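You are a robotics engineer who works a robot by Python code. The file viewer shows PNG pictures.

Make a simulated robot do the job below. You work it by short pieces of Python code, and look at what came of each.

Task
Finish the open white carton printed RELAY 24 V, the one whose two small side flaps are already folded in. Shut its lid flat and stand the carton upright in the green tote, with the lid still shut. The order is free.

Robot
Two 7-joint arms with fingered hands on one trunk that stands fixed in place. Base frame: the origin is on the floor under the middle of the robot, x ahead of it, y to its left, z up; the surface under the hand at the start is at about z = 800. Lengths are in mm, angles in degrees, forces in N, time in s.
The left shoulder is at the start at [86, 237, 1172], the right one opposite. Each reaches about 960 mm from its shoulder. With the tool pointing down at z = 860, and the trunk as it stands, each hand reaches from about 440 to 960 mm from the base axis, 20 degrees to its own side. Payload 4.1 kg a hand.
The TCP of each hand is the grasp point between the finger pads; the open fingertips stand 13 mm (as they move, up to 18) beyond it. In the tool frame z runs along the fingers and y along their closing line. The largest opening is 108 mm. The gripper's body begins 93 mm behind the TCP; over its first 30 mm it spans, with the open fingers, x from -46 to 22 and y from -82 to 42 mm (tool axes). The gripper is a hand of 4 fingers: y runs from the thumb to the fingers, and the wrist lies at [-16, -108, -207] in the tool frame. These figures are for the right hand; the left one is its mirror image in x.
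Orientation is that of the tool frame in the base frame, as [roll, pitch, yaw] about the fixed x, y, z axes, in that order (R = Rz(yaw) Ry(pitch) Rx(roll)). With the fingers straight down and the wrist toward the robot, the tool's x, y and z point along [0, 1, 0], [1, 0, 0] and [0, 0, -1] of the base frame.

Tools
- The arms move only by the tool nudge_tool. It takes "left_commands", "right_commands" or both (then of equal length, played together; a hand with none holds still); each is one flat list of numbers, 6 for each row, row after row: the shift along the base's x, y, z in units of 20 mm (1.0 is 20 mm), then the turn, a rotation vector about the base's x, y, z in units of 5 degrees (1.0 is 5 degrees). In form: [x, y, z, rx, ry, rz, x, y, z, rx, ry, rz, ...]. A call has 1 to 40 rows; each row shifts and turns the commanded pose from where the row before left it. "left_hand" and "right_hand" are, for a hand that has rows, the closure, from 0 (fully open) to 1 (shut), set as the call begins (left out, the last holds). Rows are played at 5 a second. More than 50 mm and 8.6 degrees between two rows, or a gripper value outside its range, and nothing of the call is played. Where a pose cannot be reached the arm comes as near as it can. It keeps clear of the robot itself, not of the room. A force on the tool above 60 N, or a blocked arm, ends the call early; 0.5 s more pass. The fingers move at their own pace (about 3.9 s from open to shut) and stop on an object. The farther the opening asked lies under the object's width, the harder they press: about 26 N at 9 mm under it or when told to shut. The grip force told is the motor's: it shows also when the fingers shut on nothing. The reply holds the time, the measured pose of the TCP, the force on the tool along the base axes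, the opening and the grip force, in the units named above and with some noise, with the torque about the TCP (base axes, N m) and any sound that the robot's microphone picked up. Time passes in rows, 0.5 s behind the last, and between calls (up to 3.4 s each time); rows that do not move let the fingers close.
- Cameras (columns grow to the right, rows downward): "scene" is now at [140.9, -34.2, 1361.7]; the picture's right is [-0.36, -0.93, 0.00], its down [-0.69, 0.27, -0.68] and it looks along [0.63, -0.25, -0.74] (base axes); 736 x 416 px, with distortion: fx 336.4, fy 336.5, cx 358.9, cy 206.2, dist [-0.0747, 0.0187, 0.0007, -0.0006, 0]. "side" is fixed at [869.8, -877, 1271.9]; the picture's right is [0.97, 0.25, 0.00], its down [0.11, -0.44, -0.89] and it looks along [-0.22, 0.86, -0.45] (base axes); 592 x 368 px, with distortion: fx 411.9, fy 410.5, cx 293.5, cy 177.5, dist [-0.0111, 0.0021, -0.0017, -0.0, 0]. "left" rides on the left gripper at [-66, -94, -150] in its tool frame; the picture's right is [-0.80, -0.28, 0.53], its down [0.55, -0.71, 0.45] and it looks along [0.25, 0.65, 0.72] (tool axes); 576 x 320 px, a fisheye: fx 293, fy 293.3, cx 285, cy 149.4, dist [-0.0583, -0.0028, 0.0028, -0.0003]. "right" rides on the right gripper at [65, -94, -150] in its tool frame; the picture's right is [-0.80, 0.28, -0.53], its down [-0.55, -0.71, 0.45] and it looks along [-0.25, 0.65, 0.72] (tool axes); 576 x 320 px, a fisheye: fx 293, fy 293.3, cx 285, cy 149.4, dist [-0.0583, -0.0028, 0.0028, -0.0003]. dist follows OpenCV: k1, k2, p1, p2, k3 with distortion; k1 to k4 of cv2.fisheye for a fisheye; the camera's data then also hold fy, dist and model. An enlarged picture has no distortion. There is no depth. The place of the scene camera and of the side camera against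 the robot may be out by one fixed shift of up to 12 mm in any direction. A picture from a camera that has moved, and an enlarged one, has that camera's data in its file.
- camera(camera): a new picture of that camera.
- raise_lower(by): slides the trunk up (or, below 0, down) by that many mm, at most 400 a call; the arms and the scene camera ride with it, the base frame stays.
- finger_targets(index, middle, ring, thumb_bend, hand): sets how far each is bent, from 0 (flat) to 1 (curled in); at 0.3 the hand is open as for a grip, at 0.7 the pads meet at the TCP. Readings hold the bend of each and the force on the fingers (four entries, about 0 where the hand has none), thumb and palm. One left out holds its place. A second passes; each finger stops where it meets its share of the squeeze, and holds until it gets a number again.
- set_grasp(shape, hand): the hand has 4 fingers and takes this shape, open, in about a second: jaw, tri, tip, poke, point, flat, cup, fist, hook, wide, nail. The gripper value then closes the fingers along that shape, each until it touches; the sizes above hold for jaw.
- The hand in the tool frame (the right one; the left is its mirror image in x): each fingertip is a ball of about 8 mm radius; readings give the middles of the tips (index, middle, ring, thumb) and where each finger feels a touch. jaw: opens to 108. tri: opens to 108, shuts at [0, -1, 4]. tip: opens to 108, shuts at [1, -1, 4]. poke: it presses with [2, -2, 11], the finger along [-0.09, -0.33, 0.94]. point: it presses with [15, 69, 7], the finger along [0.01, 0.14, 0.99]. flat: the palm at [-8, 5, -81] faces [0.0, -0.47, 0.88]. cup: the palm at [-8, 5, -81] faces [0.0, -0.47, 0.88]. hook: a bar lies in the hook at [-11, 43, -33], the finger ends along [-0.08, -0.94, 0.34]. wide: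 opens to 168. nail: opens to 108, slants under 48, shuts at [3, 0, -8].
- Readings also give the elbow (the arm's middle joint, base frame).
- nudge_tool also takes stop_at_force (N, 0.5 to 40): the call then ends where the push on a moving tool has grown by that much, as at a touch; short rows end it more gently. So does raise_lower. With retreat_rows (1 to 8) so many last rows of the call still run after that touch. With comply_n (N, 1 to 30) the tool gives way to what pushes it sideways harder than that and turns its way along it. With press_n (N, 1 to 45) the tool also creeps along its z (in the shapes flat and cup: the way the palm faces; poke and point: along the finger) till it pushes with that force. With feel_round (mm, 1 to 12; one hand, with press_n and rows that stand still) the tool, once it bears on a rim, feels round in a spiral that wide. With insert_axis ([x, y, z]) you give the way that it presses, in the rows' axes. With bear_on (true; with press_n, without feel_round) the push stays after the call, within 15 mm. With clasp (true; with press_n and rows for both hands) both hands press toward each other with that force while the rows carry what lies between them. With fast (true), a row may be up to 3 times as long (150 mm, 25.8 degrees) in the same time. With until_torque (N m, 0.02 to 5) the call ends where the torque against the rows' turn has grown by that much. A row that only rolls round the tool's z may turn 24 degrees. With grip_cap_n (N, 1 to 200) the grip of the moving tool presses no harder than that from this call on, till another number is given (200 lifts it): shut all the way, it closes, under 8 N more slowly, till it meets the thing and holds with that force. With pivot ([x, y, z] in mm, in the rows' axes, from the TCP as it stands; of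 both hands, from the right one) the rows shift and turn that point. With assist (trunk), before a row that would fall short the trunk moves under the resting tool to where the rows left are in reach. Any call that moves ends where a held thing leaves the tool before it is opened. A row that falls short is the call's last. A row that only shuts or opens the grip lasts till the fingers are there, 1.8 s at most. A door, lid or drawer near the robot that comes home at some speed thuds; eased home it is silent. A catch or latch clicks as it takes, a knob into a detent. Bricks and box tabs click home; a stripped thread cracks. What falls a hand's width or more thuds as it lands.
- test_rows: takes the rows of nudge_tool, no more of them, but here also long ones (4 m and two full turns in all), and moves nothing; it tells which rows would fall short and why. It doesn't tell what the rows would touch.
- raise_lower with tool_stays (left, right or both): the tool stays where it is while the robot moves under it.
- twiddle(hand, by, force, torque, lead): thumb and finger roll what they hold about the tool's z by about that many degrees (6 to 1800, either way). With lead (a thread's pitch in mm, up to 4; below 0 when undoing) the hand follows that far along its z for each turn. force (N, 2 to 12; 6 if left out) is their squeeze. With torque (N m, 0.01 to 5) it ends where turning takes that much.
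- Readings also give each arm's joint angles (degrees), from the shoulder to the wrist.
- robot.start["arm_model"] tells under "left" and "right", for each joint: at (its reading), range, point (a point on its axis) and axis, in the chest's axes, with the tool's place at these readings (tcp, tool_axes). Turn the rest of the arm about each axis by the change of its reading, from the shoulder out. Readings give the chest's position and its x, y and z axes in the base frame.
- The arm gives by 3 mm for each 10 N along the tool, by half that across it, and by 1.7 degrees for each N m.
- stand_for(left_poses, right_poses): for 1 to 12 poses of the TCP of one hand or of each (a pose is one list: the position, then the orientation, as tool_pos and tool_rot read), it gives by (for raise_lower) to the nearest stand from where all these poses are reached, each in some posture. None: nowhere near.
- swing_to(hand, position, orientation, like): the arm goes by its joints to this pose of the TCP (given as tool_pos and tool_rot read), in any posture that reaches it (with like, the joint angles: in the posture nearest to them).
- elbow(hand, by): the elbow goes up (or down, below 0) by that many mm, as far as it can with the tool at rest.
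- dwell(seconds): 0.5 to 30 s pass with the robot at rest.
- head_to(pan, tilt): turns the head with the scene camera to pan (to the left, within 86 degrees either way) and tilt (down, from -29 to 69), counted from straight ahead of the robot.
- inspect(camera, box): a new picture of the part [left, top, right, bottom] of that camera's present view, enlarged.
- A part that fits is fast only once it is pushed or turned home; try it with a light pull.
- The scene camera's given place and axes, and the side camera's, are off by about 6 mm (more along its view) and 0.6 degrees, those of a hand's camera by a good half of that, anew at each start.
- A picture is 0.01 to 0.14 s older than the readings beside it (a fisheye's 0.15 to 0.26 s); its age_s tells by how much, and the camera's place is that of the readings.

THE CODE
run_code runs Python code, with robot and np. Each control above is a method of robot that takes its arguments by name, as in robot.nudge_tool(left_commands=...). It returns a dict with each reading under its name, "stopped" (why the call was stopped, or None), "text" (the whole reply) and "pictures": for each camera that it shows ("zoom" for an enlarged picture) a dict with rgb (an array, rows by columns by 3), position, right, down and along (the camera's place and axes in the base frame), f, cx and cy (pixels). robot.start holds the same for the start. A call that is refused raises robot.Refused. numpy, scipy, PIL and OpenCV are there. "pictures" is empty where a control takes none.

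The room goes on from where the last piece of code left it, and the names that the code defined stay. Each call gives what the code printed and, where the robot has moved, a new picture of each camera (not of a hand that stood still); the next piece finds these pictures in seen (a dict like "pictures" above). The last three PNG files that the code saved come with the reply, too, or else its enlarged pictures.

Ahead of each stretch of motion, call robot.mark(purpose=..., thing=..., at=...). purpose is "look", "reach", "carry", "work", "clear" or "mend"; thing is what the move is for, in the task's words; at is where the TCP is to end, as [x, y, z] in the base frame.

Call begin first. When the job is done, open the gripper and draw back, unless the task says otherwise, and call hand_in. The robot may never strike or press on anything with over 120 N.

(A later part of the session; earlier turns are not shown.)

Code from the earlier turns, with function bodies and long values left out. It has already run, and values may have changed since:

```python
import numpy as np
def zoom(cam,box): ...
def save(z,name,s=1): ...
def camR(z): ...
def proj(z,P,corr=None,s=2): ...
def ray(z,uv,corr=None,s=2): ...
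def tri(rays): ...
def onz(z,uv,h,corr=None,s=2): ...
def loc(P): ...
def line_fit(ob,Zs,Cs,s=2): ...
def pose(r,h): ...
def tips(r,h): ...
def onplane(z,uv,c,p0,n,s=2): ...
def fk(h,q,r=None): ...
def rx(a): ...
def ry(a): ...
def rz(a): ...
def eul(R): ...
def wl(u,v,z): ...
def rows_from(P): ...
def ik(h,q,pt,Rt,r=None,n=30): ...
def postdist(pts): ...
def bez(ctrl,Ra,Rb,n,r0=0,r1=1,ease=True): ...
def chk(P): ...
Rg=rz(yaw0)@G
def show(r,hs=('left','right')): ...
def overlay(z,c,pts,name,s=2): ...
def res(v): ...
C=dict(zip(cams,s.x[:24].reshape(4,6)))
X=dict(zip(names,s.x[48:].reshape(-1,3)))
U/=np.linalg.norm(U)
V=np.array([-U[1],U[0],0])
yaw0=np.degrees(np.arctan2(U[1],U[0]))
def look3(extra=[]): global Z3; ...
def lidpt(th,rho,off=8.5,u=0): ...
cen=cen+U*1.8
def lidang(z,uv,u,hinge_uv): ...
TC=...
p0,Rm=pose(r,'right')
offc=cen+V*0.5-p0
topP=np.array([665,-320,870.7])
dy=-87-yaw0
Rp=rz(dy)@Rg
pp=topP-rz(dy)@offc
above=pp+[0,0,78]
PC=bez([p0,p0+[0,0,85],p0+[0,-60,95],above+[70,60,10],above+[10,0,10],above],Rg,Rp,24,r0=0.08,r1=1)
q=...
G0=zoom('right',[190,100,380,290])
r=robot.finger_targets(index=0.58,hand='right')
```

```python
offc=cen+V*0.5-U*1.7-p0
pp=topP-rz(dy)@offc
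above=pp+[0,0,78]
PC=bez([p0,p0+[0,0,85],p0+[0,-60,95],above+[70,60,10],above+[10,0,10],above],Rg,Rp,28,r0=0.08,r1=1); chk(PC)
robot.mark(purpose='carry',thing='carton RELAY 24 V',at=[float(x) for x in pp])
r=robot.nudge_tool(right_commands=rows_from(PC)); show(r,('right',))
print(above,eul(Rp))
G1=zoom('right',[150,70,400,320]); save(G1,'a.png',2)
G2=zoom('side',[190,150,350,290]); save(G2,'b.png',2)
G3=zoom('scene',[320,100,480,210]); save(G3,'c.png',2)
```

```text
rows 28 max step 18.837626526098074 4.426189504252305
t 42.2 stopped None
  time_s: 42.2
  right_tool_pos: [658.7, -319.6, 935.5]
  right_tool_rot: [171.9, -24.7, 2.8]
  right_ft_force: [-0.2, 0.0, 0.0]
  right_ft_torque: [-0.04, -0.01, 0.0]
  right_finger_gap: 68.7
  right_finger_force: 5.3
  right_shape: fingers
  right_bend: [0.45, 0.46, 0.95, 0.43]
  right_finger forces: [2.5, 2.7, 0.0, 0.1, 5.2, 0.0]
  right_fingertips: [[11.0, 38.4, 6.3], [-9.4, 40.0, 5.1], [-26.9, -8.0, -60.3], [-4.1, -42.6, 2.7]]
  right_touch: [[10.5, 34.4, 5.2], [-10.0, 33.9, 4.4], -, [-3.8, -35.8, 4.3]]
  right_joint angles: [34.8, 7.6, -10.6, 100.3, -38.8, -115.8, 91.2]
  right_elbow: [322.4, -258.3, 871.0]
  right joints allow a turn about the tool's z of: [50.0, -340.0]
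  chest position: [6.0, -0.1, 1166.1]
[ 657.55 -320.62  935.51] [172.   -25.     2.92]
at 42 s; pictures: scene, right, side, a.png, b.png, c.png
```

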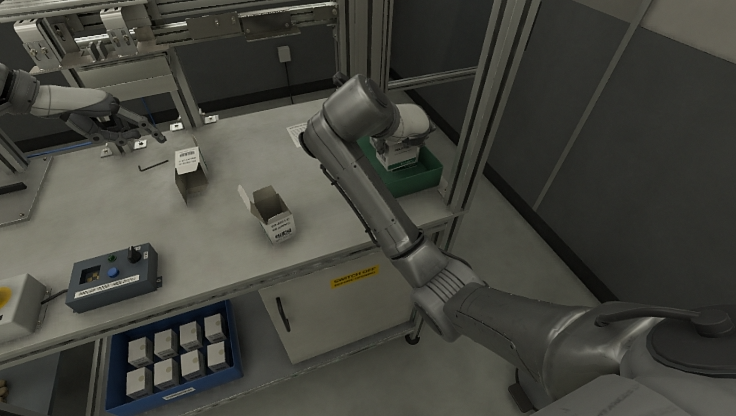

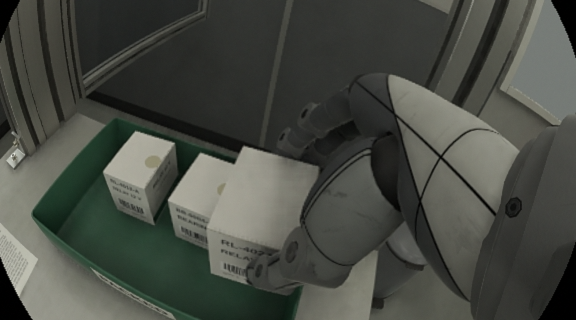

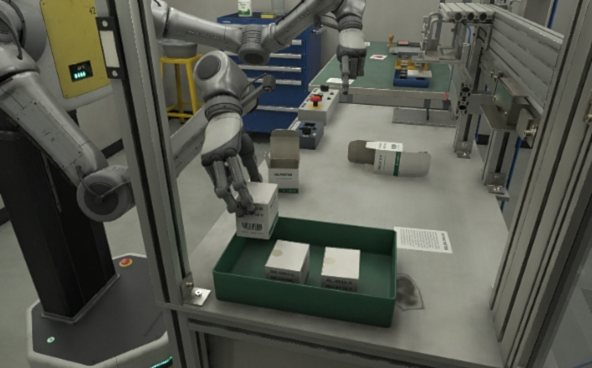

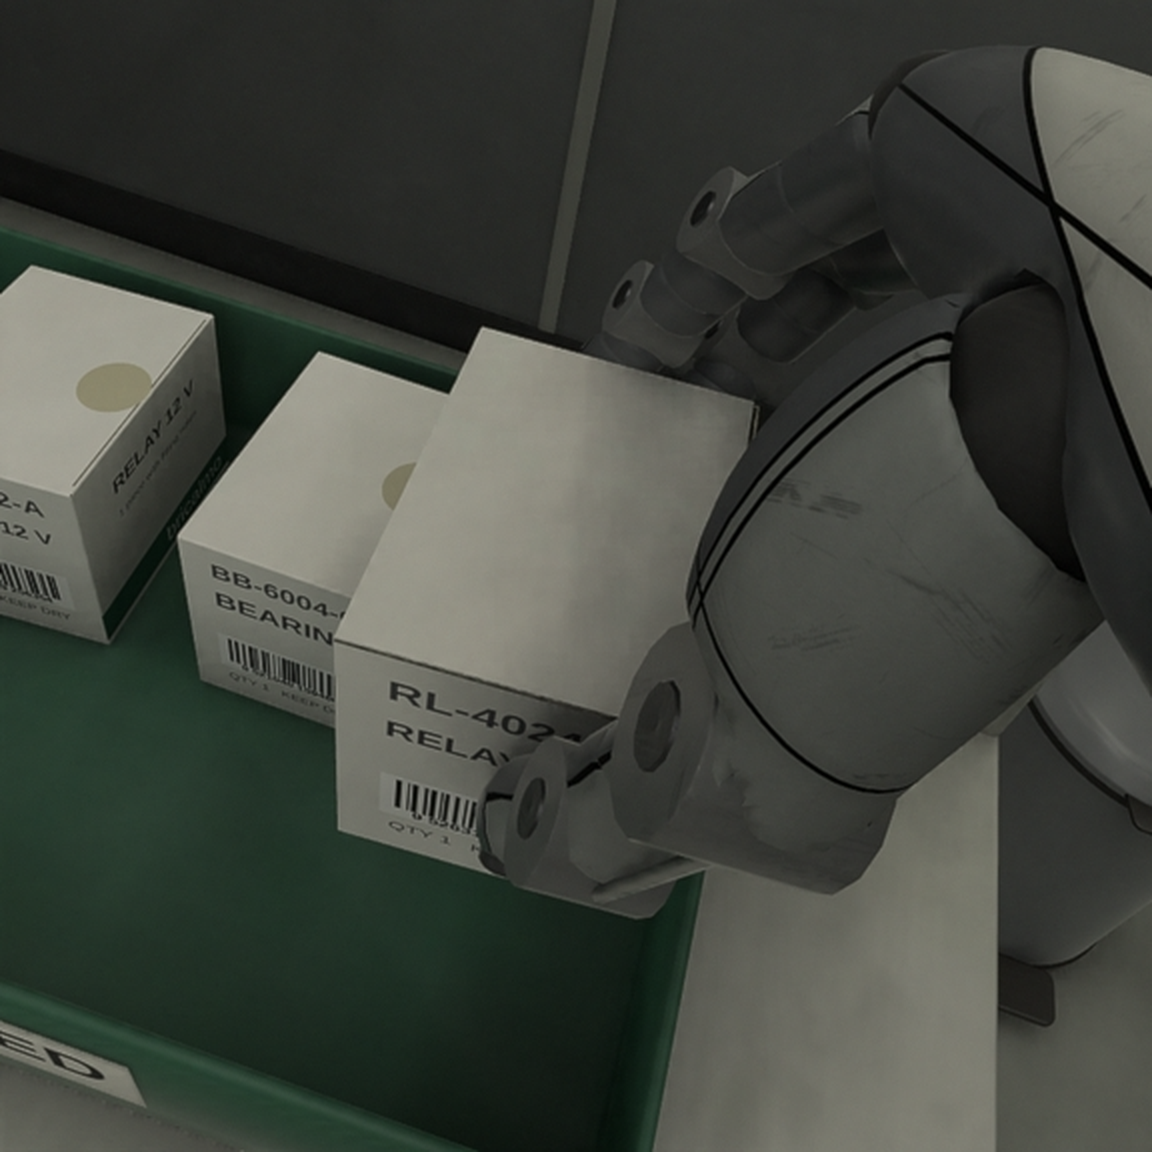

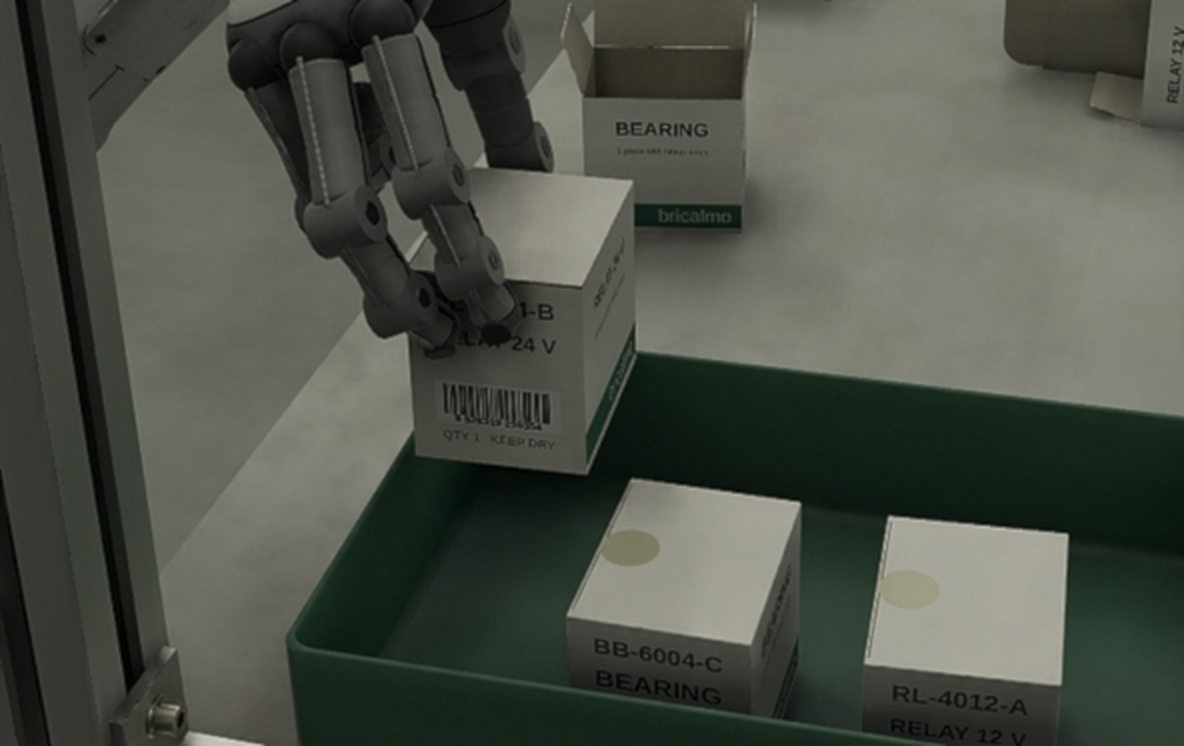

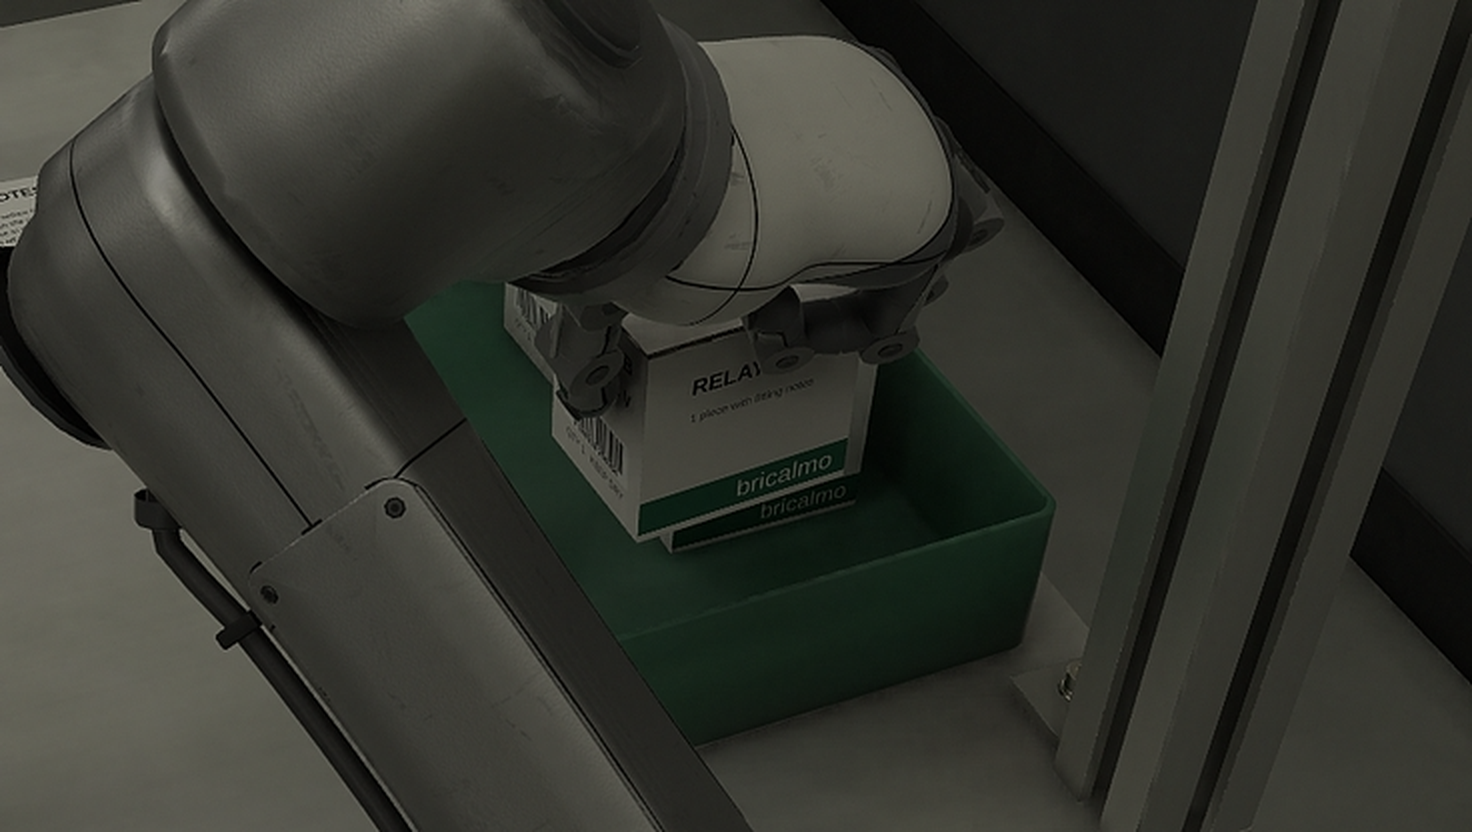

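```python
print('bottom front right',tri([ray(G2,(416,456),C['side']),ray(G3,(842,478),C['scene'])]))
print('bottom hinge left',tri([ray(G2,(637,360),C['side']),ray(G3,(552,436),C['scene']),ray(G1,(338,830),C['right'])]))
print('top hinge left',tri([ray(G2,(634,181),C['side']),ray(G1,(334,641),C['right'])]))
print('top hinge right',tri([ray(G2,(582,286),C['side']),ray(G1,(482,327),C['right'])]))
print('bottom',onz(G2,(586,474),883,C['side']),onz(G3,(637,541),883,C['scene']))
print('bearing',onz(G2,(567,616),870.7,C['side']),onz(G2,(632,479),870.7,C['side']),'rim',onz(G1,(640,1130),860.5,C['right']),'table edge',onz(G1,(997,1000),801.5,C['right']))
```

```text
bottom front right (array([ 639.82, -353.92,  881.78]), [np.float64(0.010344699196164065), np.float64(0.010344699196332819)])
bottom hinge left (array([ 690.56, -282.03,  880.9 ]), [np.float64(0.14563635194098387), np.float64(0.8136512475289656), np.float64(0.8741508149146696)])
top hinge left (array([ 690.58, -281.65,  948.27]), [np.float64(0.38513180113738005), np.float64(0.3851318011372608)])
top hinge right (array([ 695.02, -351.45,  949.37]), [np.float64(0.4051606911619811), np.float64(0.40516069116189213)])
bottom [ 694.73 -351.98  883.  ] [ 634.85 -283.99  883.  ]
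bearing [ 704.84 -403.86  870.7 ] [ 704.03 -334.42  870.7 ] rim [ 621.38 -260.49  860.5 ] table edge [ 530.72 -327.73  801.5 ]
at 42 s; pictures: none, as the robot has not moved
```

```python
dzs=[3]+[5]*13+[3,2,1.5,1,1,0.7,0.7,0.6,0.5,0.5,0.5]
rows=[]
for i,d in enumerate(dzs): rows+=[(-0.5/20 if i<3 else 0),(-0.5/20 if i<4 else 0),-d/20,0,0,0]
print(sum(dzs))
robot.mark(purpose='carry',thing='carton RELAY 24 V',at=[657.2,-321.6,857.5])
r=robot.nudge_tool(right_commands=rows,stop_at_force=2.5); show(r,('right',))
G1=zoom('right',[150,70,400,320]); save(G1,'a.png',2)
G2=zoom('side',[195,190,325,290]); save(G2,'b.png',2)
G3=zoom('scene',[340,130,460,210]); save(G3,'c.png',2)
```

```text
80.0
t 47.3 stopped stopped in row 23 (right hand): the force on the tool changed by as much as was asked; the commanded pose now lies on the row's line, as far along as the tool got
  time_s: 47.3
  right_tool_pos: [656.0, -321.8, 859.9]
  right_tool_rot: [171.8, -24.7, 2.6]
  right_ft_force: [0.9, 0.4, 1.1]
  right_ft_torque: [0.01, 0.02, 0.02]
  right_finger_gap: 68.7
  right_finger_force: 5.6
  right_shape: fingers
  right_bend: [0.45, 0.46, 0.95, 0.43]
  right_finger forces: [2.7, 2.7, 0.1, 0.0, 5.4, 0.1]
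  right_fingertips: [[11.0, 38.4, 6.3], [-9.4, 40.0, 5.1], [-26.9, -8.0, -60.3], [-4.1, -42.6, 2.7]]
  right_touch: [[10.2, 34.1, 5.2], [-9.3, 33.5, 3.8], -, [-4.7, -35.7, 3.9]]
  right_joint angles: [27.5, 5.8, -11.3, 96.4, -39.5, -106.9, 97.6]
  right_elbow: [279.5, -253.8, 842.1]
  right joints allow a turn about the tool's z of: [70.0, -360.0]
  chest position: [5.5, 1.0, 1165.5]
  stopped in row 23 (right hand): the force on the tool changed by as much as was asked; the commanded pose now lies on the row's line, as far along as the tool got
at 47 s; pictures: scene, right, side, a.png, b.png, c.png
```

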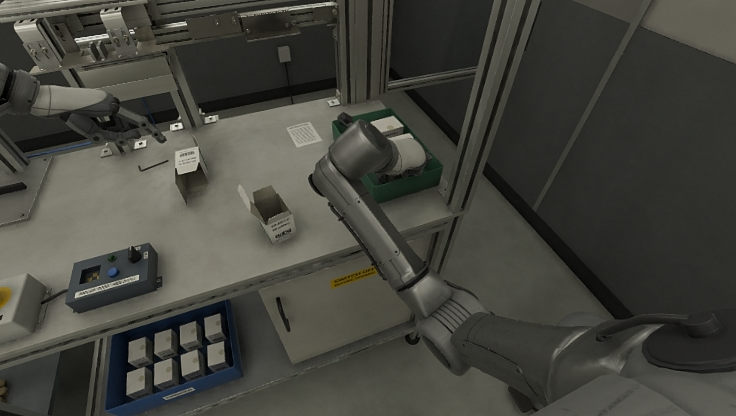

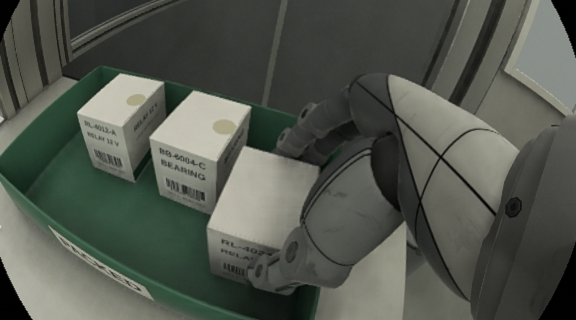

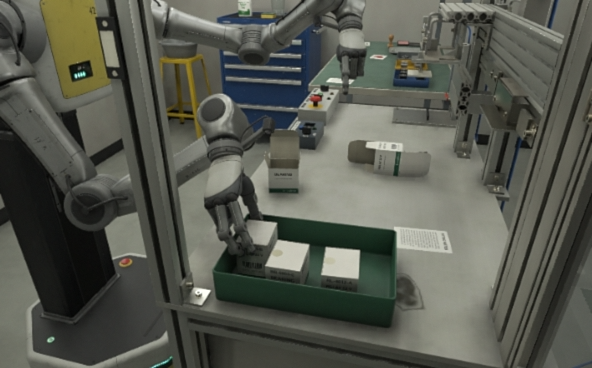

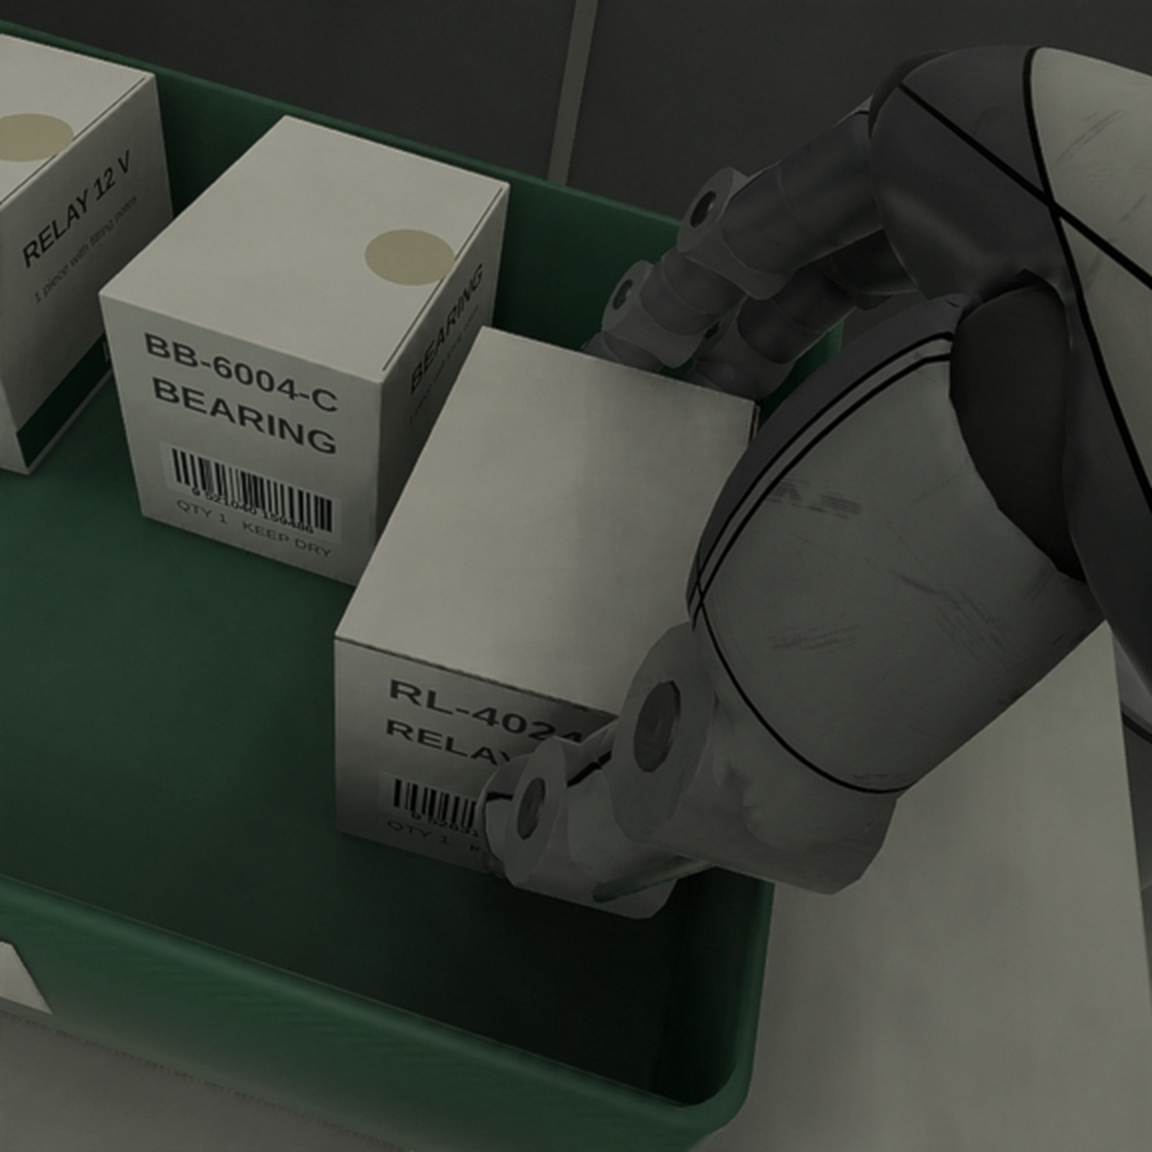

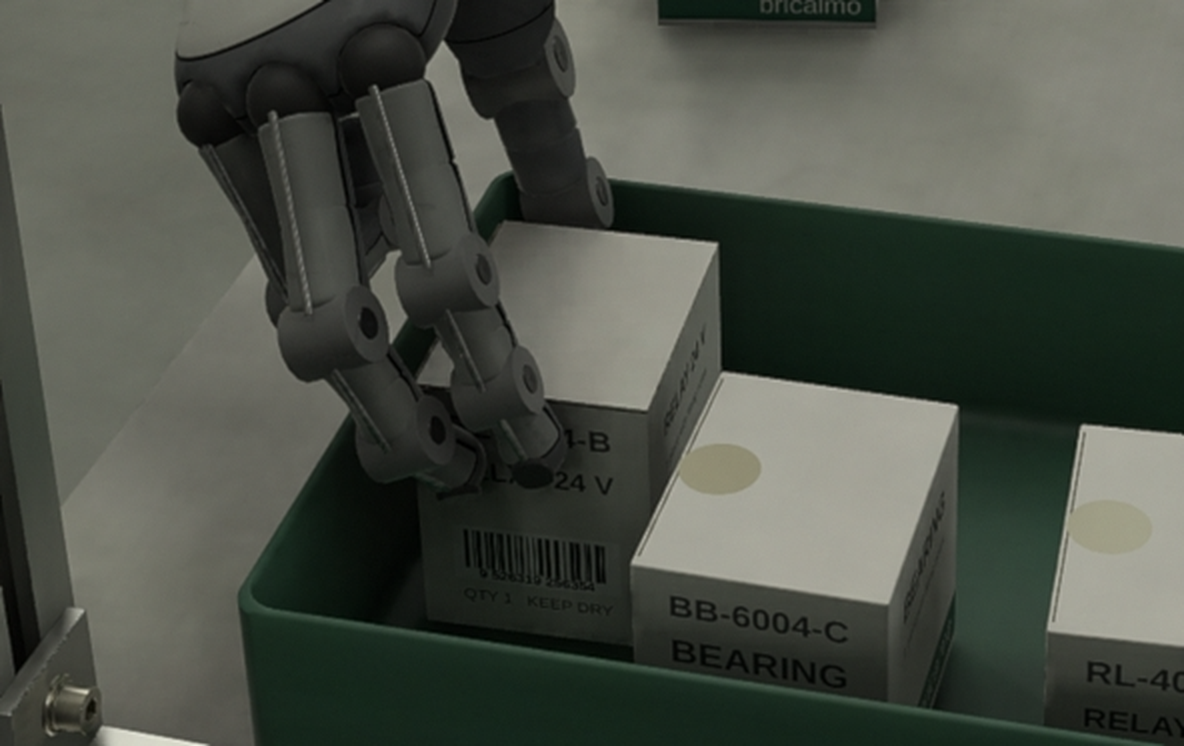

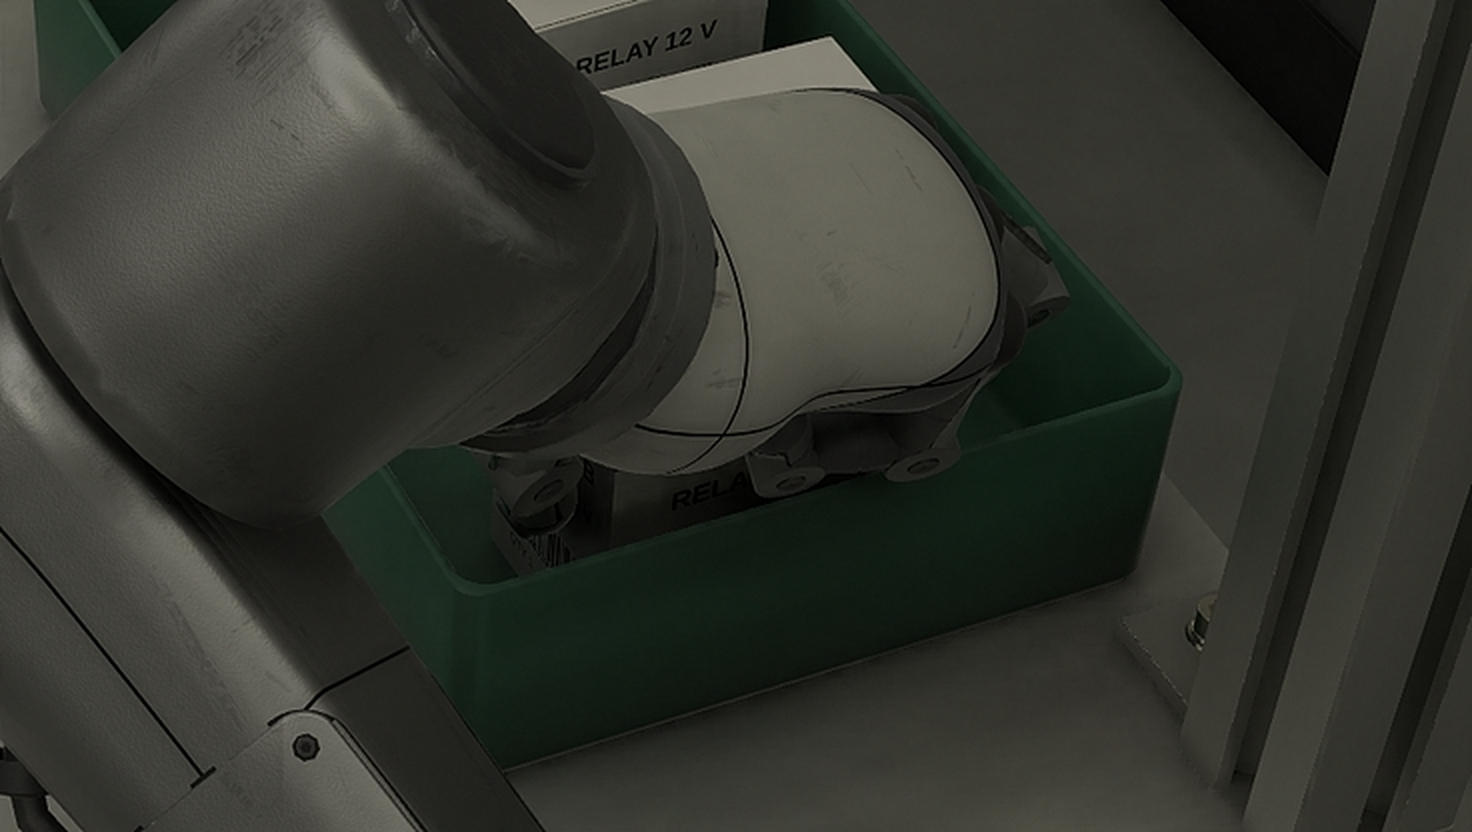

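```python
endR=np.array([660,-260,1000.])
robot.mark(purpose='clear',thing='carton RELAY 24 V',at=[float(x) for x in endR])
r=robot.finger_targets(index=0.3,middle=0.32,thumb_bend=0.33,hand='right'); show(r,('right',))
print(tips(r,'right'))
p1,R1=pose(r,'right')
Re=rz(30)@Rp
PB=bez([p1,p1+[0,0,70],p1+[0,0,115],endR],Rp,Re,14,r0=0.33,r1=1); chk(PB)
q=r['right_joint angles']
for a,b in PB:
    q,e=ik('right',q,a,b,r); pts=fk('right',q,r)[2]; print(a.round(),q.round(),pts[3].round(),pts[5].round(),postdist(pts).round())
print(robot.test_rows(right_commands=rows_from(PB))['text'])
```

```text
t 48.6 stopped None
  time_s: 48.6
  right_tool_pos: [655.9, -321.9, 859.7]
  right_tool_rot: [171.8, -24.7, 2.6]
  right_ft_force: [1.1, 1.0, 0.2]
  right_mean force: [0.02, 0.02, 0.47]
  right_ft_torque: [-0.01, 0.01, 0.0]
  right_finger_gap: 89.4
  right_finger_force: 0.0
  right_shape: fingers
  right_bend: [0.39, 0.33, 0.95, 0.33]
  right_finger forces: [0.1, 0.0, 0.0, 0.0, 0.1, 0.0]
  right_fingertips: [[9.6, 46.1, 7.3], [-10.1, 58.3, 5.5], [-26.9, -8.0, -60.3], [-6.6, -55.5, 3.4]]
  right_joint angles: [27.5, 5.8, -11.3, 96.4, -39.6, -106.9, 97.6]
  right_elbow: [279.5, -253.8, 842.1]
  chest position: [5.6, 1.0, 1165.5]
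[[ 667.   -368.11  863.12]
 [ 648.19 -380.8   858.09]
 [ 606.3  -307.62  901.65]
 [ 652.15 -267.57  846.69]]
rows 14 max step 16.851104257708226 4.535932526451975
[ 656. -322.  860.] [  28.    6.  -11.   96.  -39. -106.   98.] [ 282. -253.  841.] [ 554. -191. 1025.] [289. 205. 178.]
[ 656. -322.  864.] [  28.    6.  -11.   96.  -39. -107.   97.] [ 284. -253.  843.] [ 554. -191. 1029.] [287. 204. 178.]
[ 656. -322.  872.] [  29.    6.  -11.   97.  -39. -108.   97.] [ 288. -253.  845.] [ 554. -191. 1037.] [284. 204. 178.]
[ 656. -322.  882.] [  30.    6.  -11.   97.  -39. -109.   96.] [ 293. -253.  848.] [ 554. -191. 1047.] [280. 204. 178.]
[ 656. -322.  895.] [  31.    6.  -10.   98.  -39. -110.   94.] [ 300. -253.  853.] [ 554. -191. 1060.] [274. 204. 178.]
[ 656. -321.  910.] [  32.    6.  -10.   99.  -39. -112.   93.] [ 308. -253.  858.] [ 554. -190. 1075.] [268. 204. 179.]
[ 656. -319.  926.] [  33.    7.  -10.  101.  -38. -112.   90.] [ 312. -257.  862.] [ 547. -194. 1091.] [262. 201. 176.]
[ 656. -315.  942.] [  33.    8.  -10.  104.  -35. -112.   85.] [ 316. -262.  865.] [ 538. -199. 1108.] [256. 197. 173.]
[ 657. -309.  958.] [  34.    9.  -10.  107.  -33. -113.   82.] [ 321. -265.  869.] [ 530. -203. 1123.] [250. 195. 171.]
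[ 657. -301.  972.] [  35.    9.  -10.  109.  -31. -113.   78.] [ 326. -267.  873.] [ 523. -204. 1137.] [245. 195. 172.]
[ 658. -290.  982.] [  36.    9.  -10.  111.  -28. -113.   76.] [ 330. -266.  877.] [ 517. -203. 1147.] [242. 196. 175.]
[ 659. -280.  990.] [  36.    9.  -10.  112.  -27. -113.   74.] [ 333. -265.  879.] [ 513. -202. 1155.] [240. 199. 178.]
[ 659. -271.  995.] [  37.    9.  -10.  113.  -25. -113.   72.] [ 335. -263.  881.] [ 509. -200. 1160.] [240. 201. 182.]
[ 660. -264.  998.] [  37.    9.  -10.  114.  -24. -113.   71.] [ 336. -262.  882.] [ 507. -198. 1163.] [239. 202. 184.]
[ 660. -260. 1000.] [  37.    9.  -10.  114.  -23. -113.   70.] [ 337. -261.  882.] [ 506. -197. 1165.] [239. 203. 186.]
every row is in reach
right fingertips at the last pose, as now bent (base frame): [[693.0, -294.0, 1001.0], [683.0, -315.0, 997.0], [610.0, -273.0, 1040.0], [629.0, -215.0, 985.0]]
at 49 s; pictures: scene, right, side
```

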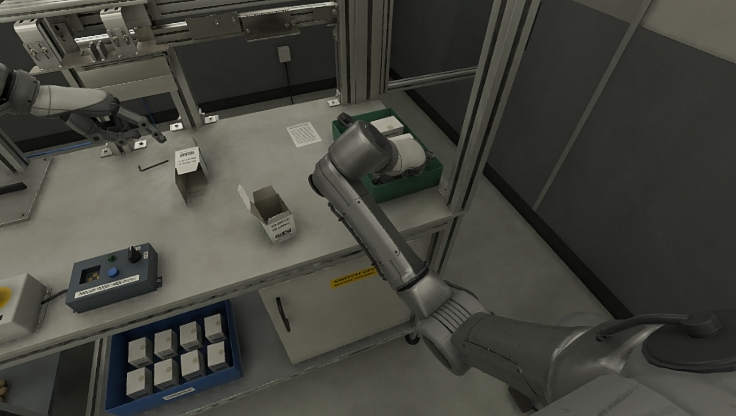

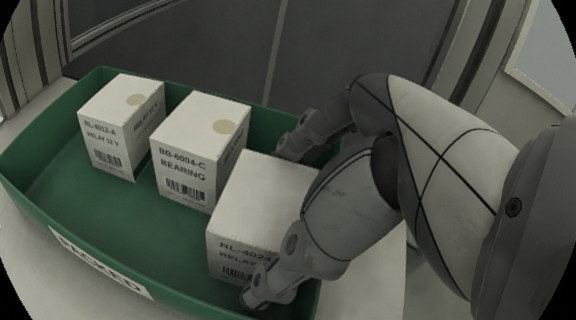

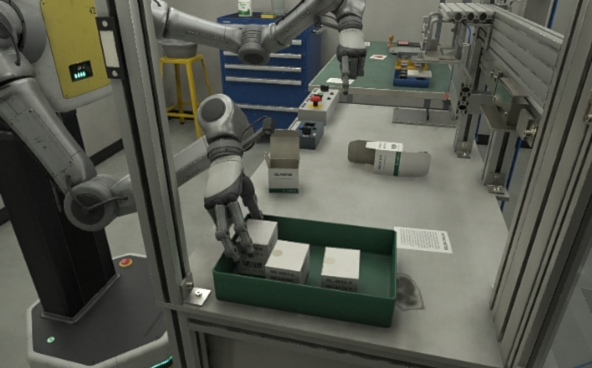

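```python
r=robot.nudge_tool(right_commands=rows_from(PB)); show(r,('right',))
F1=zoom('side',[220,208,300,262]); save(F1,'a.png',2)
F2=zoom('scene',[362,145,442,200]); save(F2,'b.png',2)
F3=zoom('side',[190,110,450,335]); 
overlay(F3,'side',[X[f'T{i}'] for i in range(8)]+TC,'c.png')
```

```text
t 51.8 stopped None
  time_s: 51.8
  right_tool_pos: [660.2, -259.4, 998.6]
  right_tool_rot: [171.8, -24.9, 32.9]
  right_ft_force: [-0.7, 0.4, 0.4]
  right_ft_torque: [-0.01, -0.01, -0.01]
  right_finger_gap: 102.5
  right_finger_force: 0.0
  right_shape: fingers
  right_bend: [0.31, 0.32, 0.95, 0.32]
  right_finger forces: [0.0, 0.0, 0.0, 0.0, 0.0, 0.1]
  right_fingertips: [[8.2, 58.7, 4.9], [-10.3, 58.5, 4.4], [-26.9, -8.0, -60.3], [-7.6, -57.2, 3.3]]
  right_joint angles: [37.0, 8.0, -10.3, 114.6, -24.7, -112.8, 69.7]
  right_elbow: [335.4, -254.8, 880.9]
  right joints allow a turn about the tool's z of: [40.0, -310.0]
  chest position: [5.0, 1.0, 1167.2]
at 52 s; pictures: scene, right, side, a.png, b.png, c.png
```

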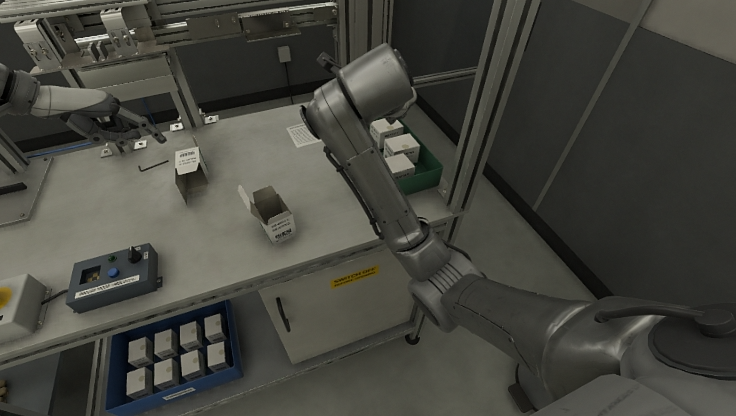

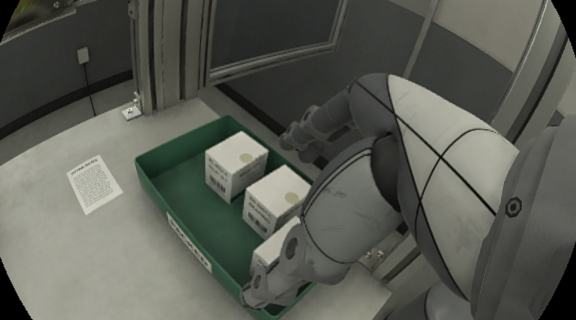

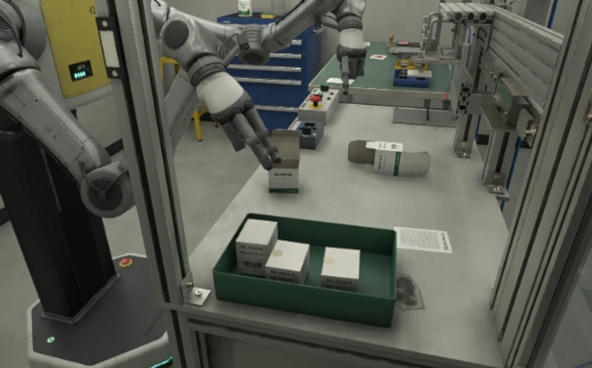

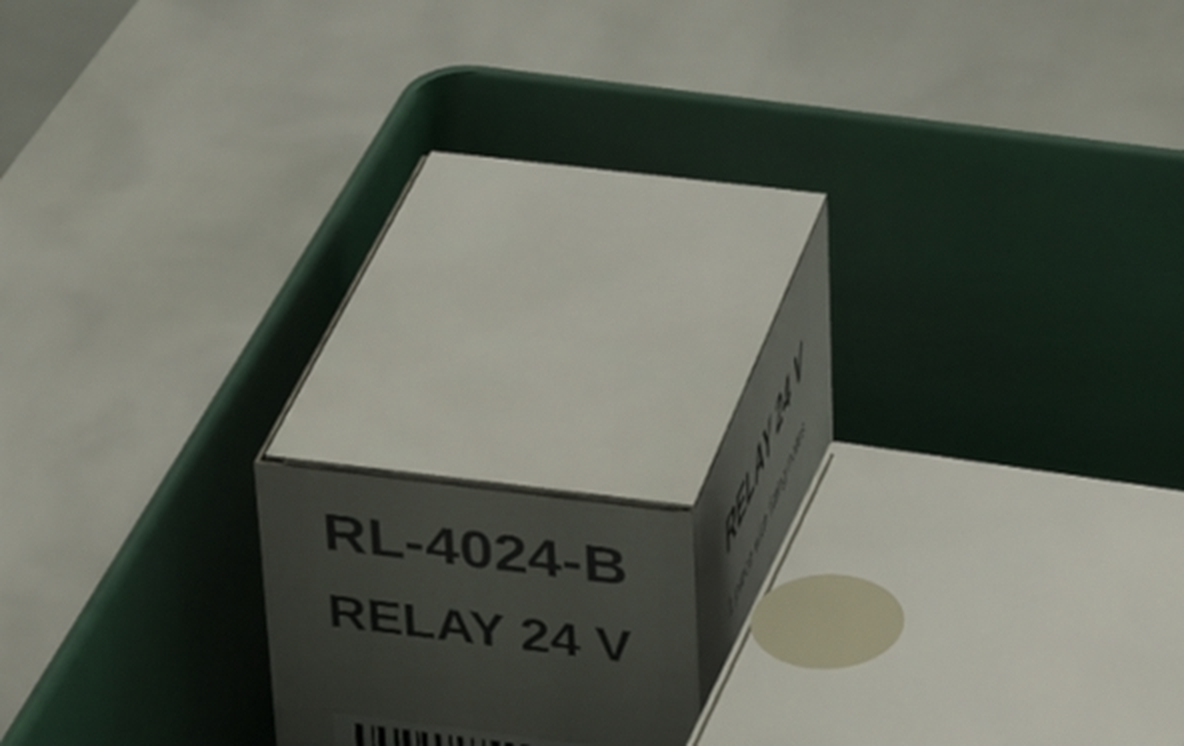

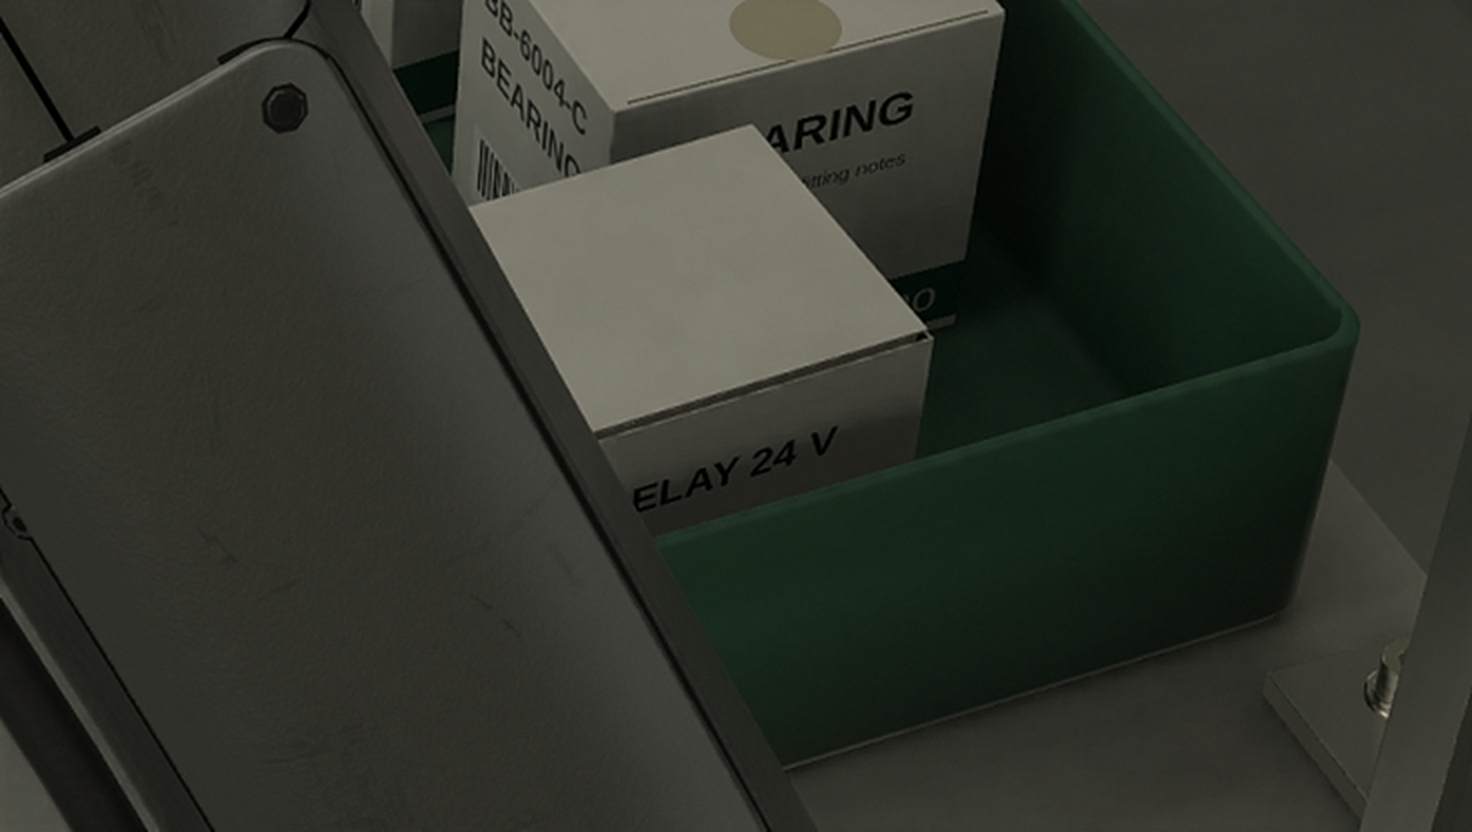

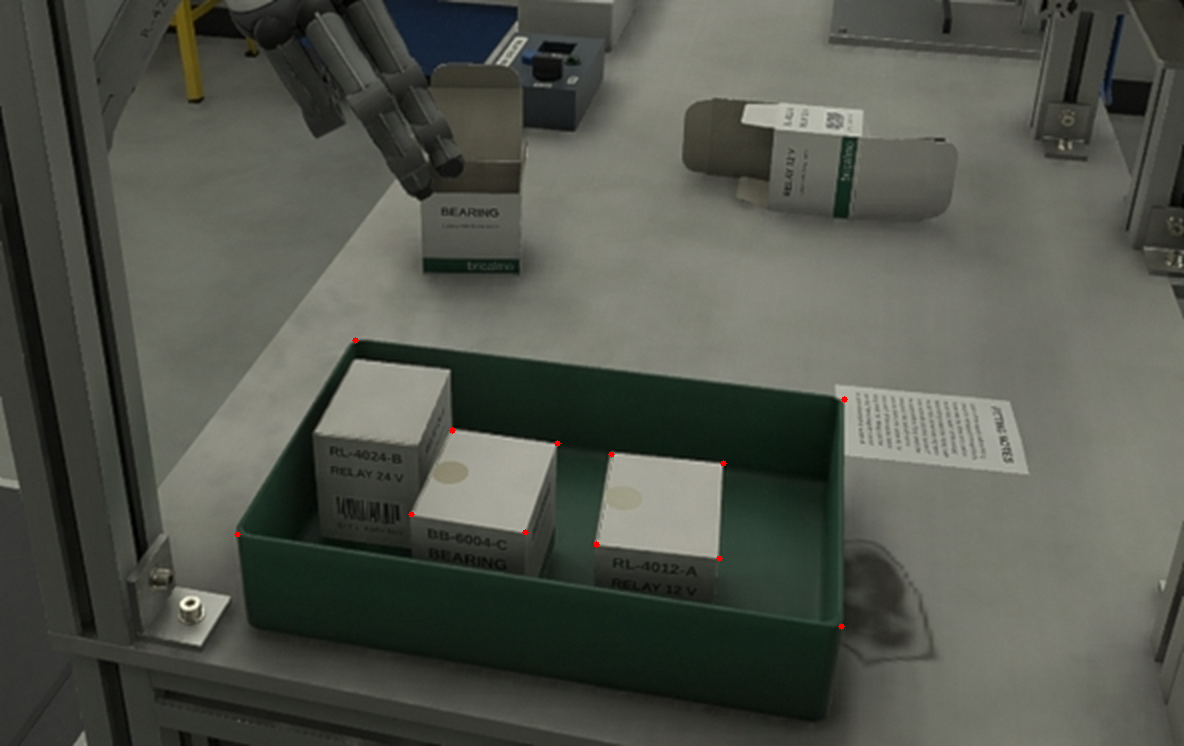

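Request:
hand_in()

```text
Handed in.
```

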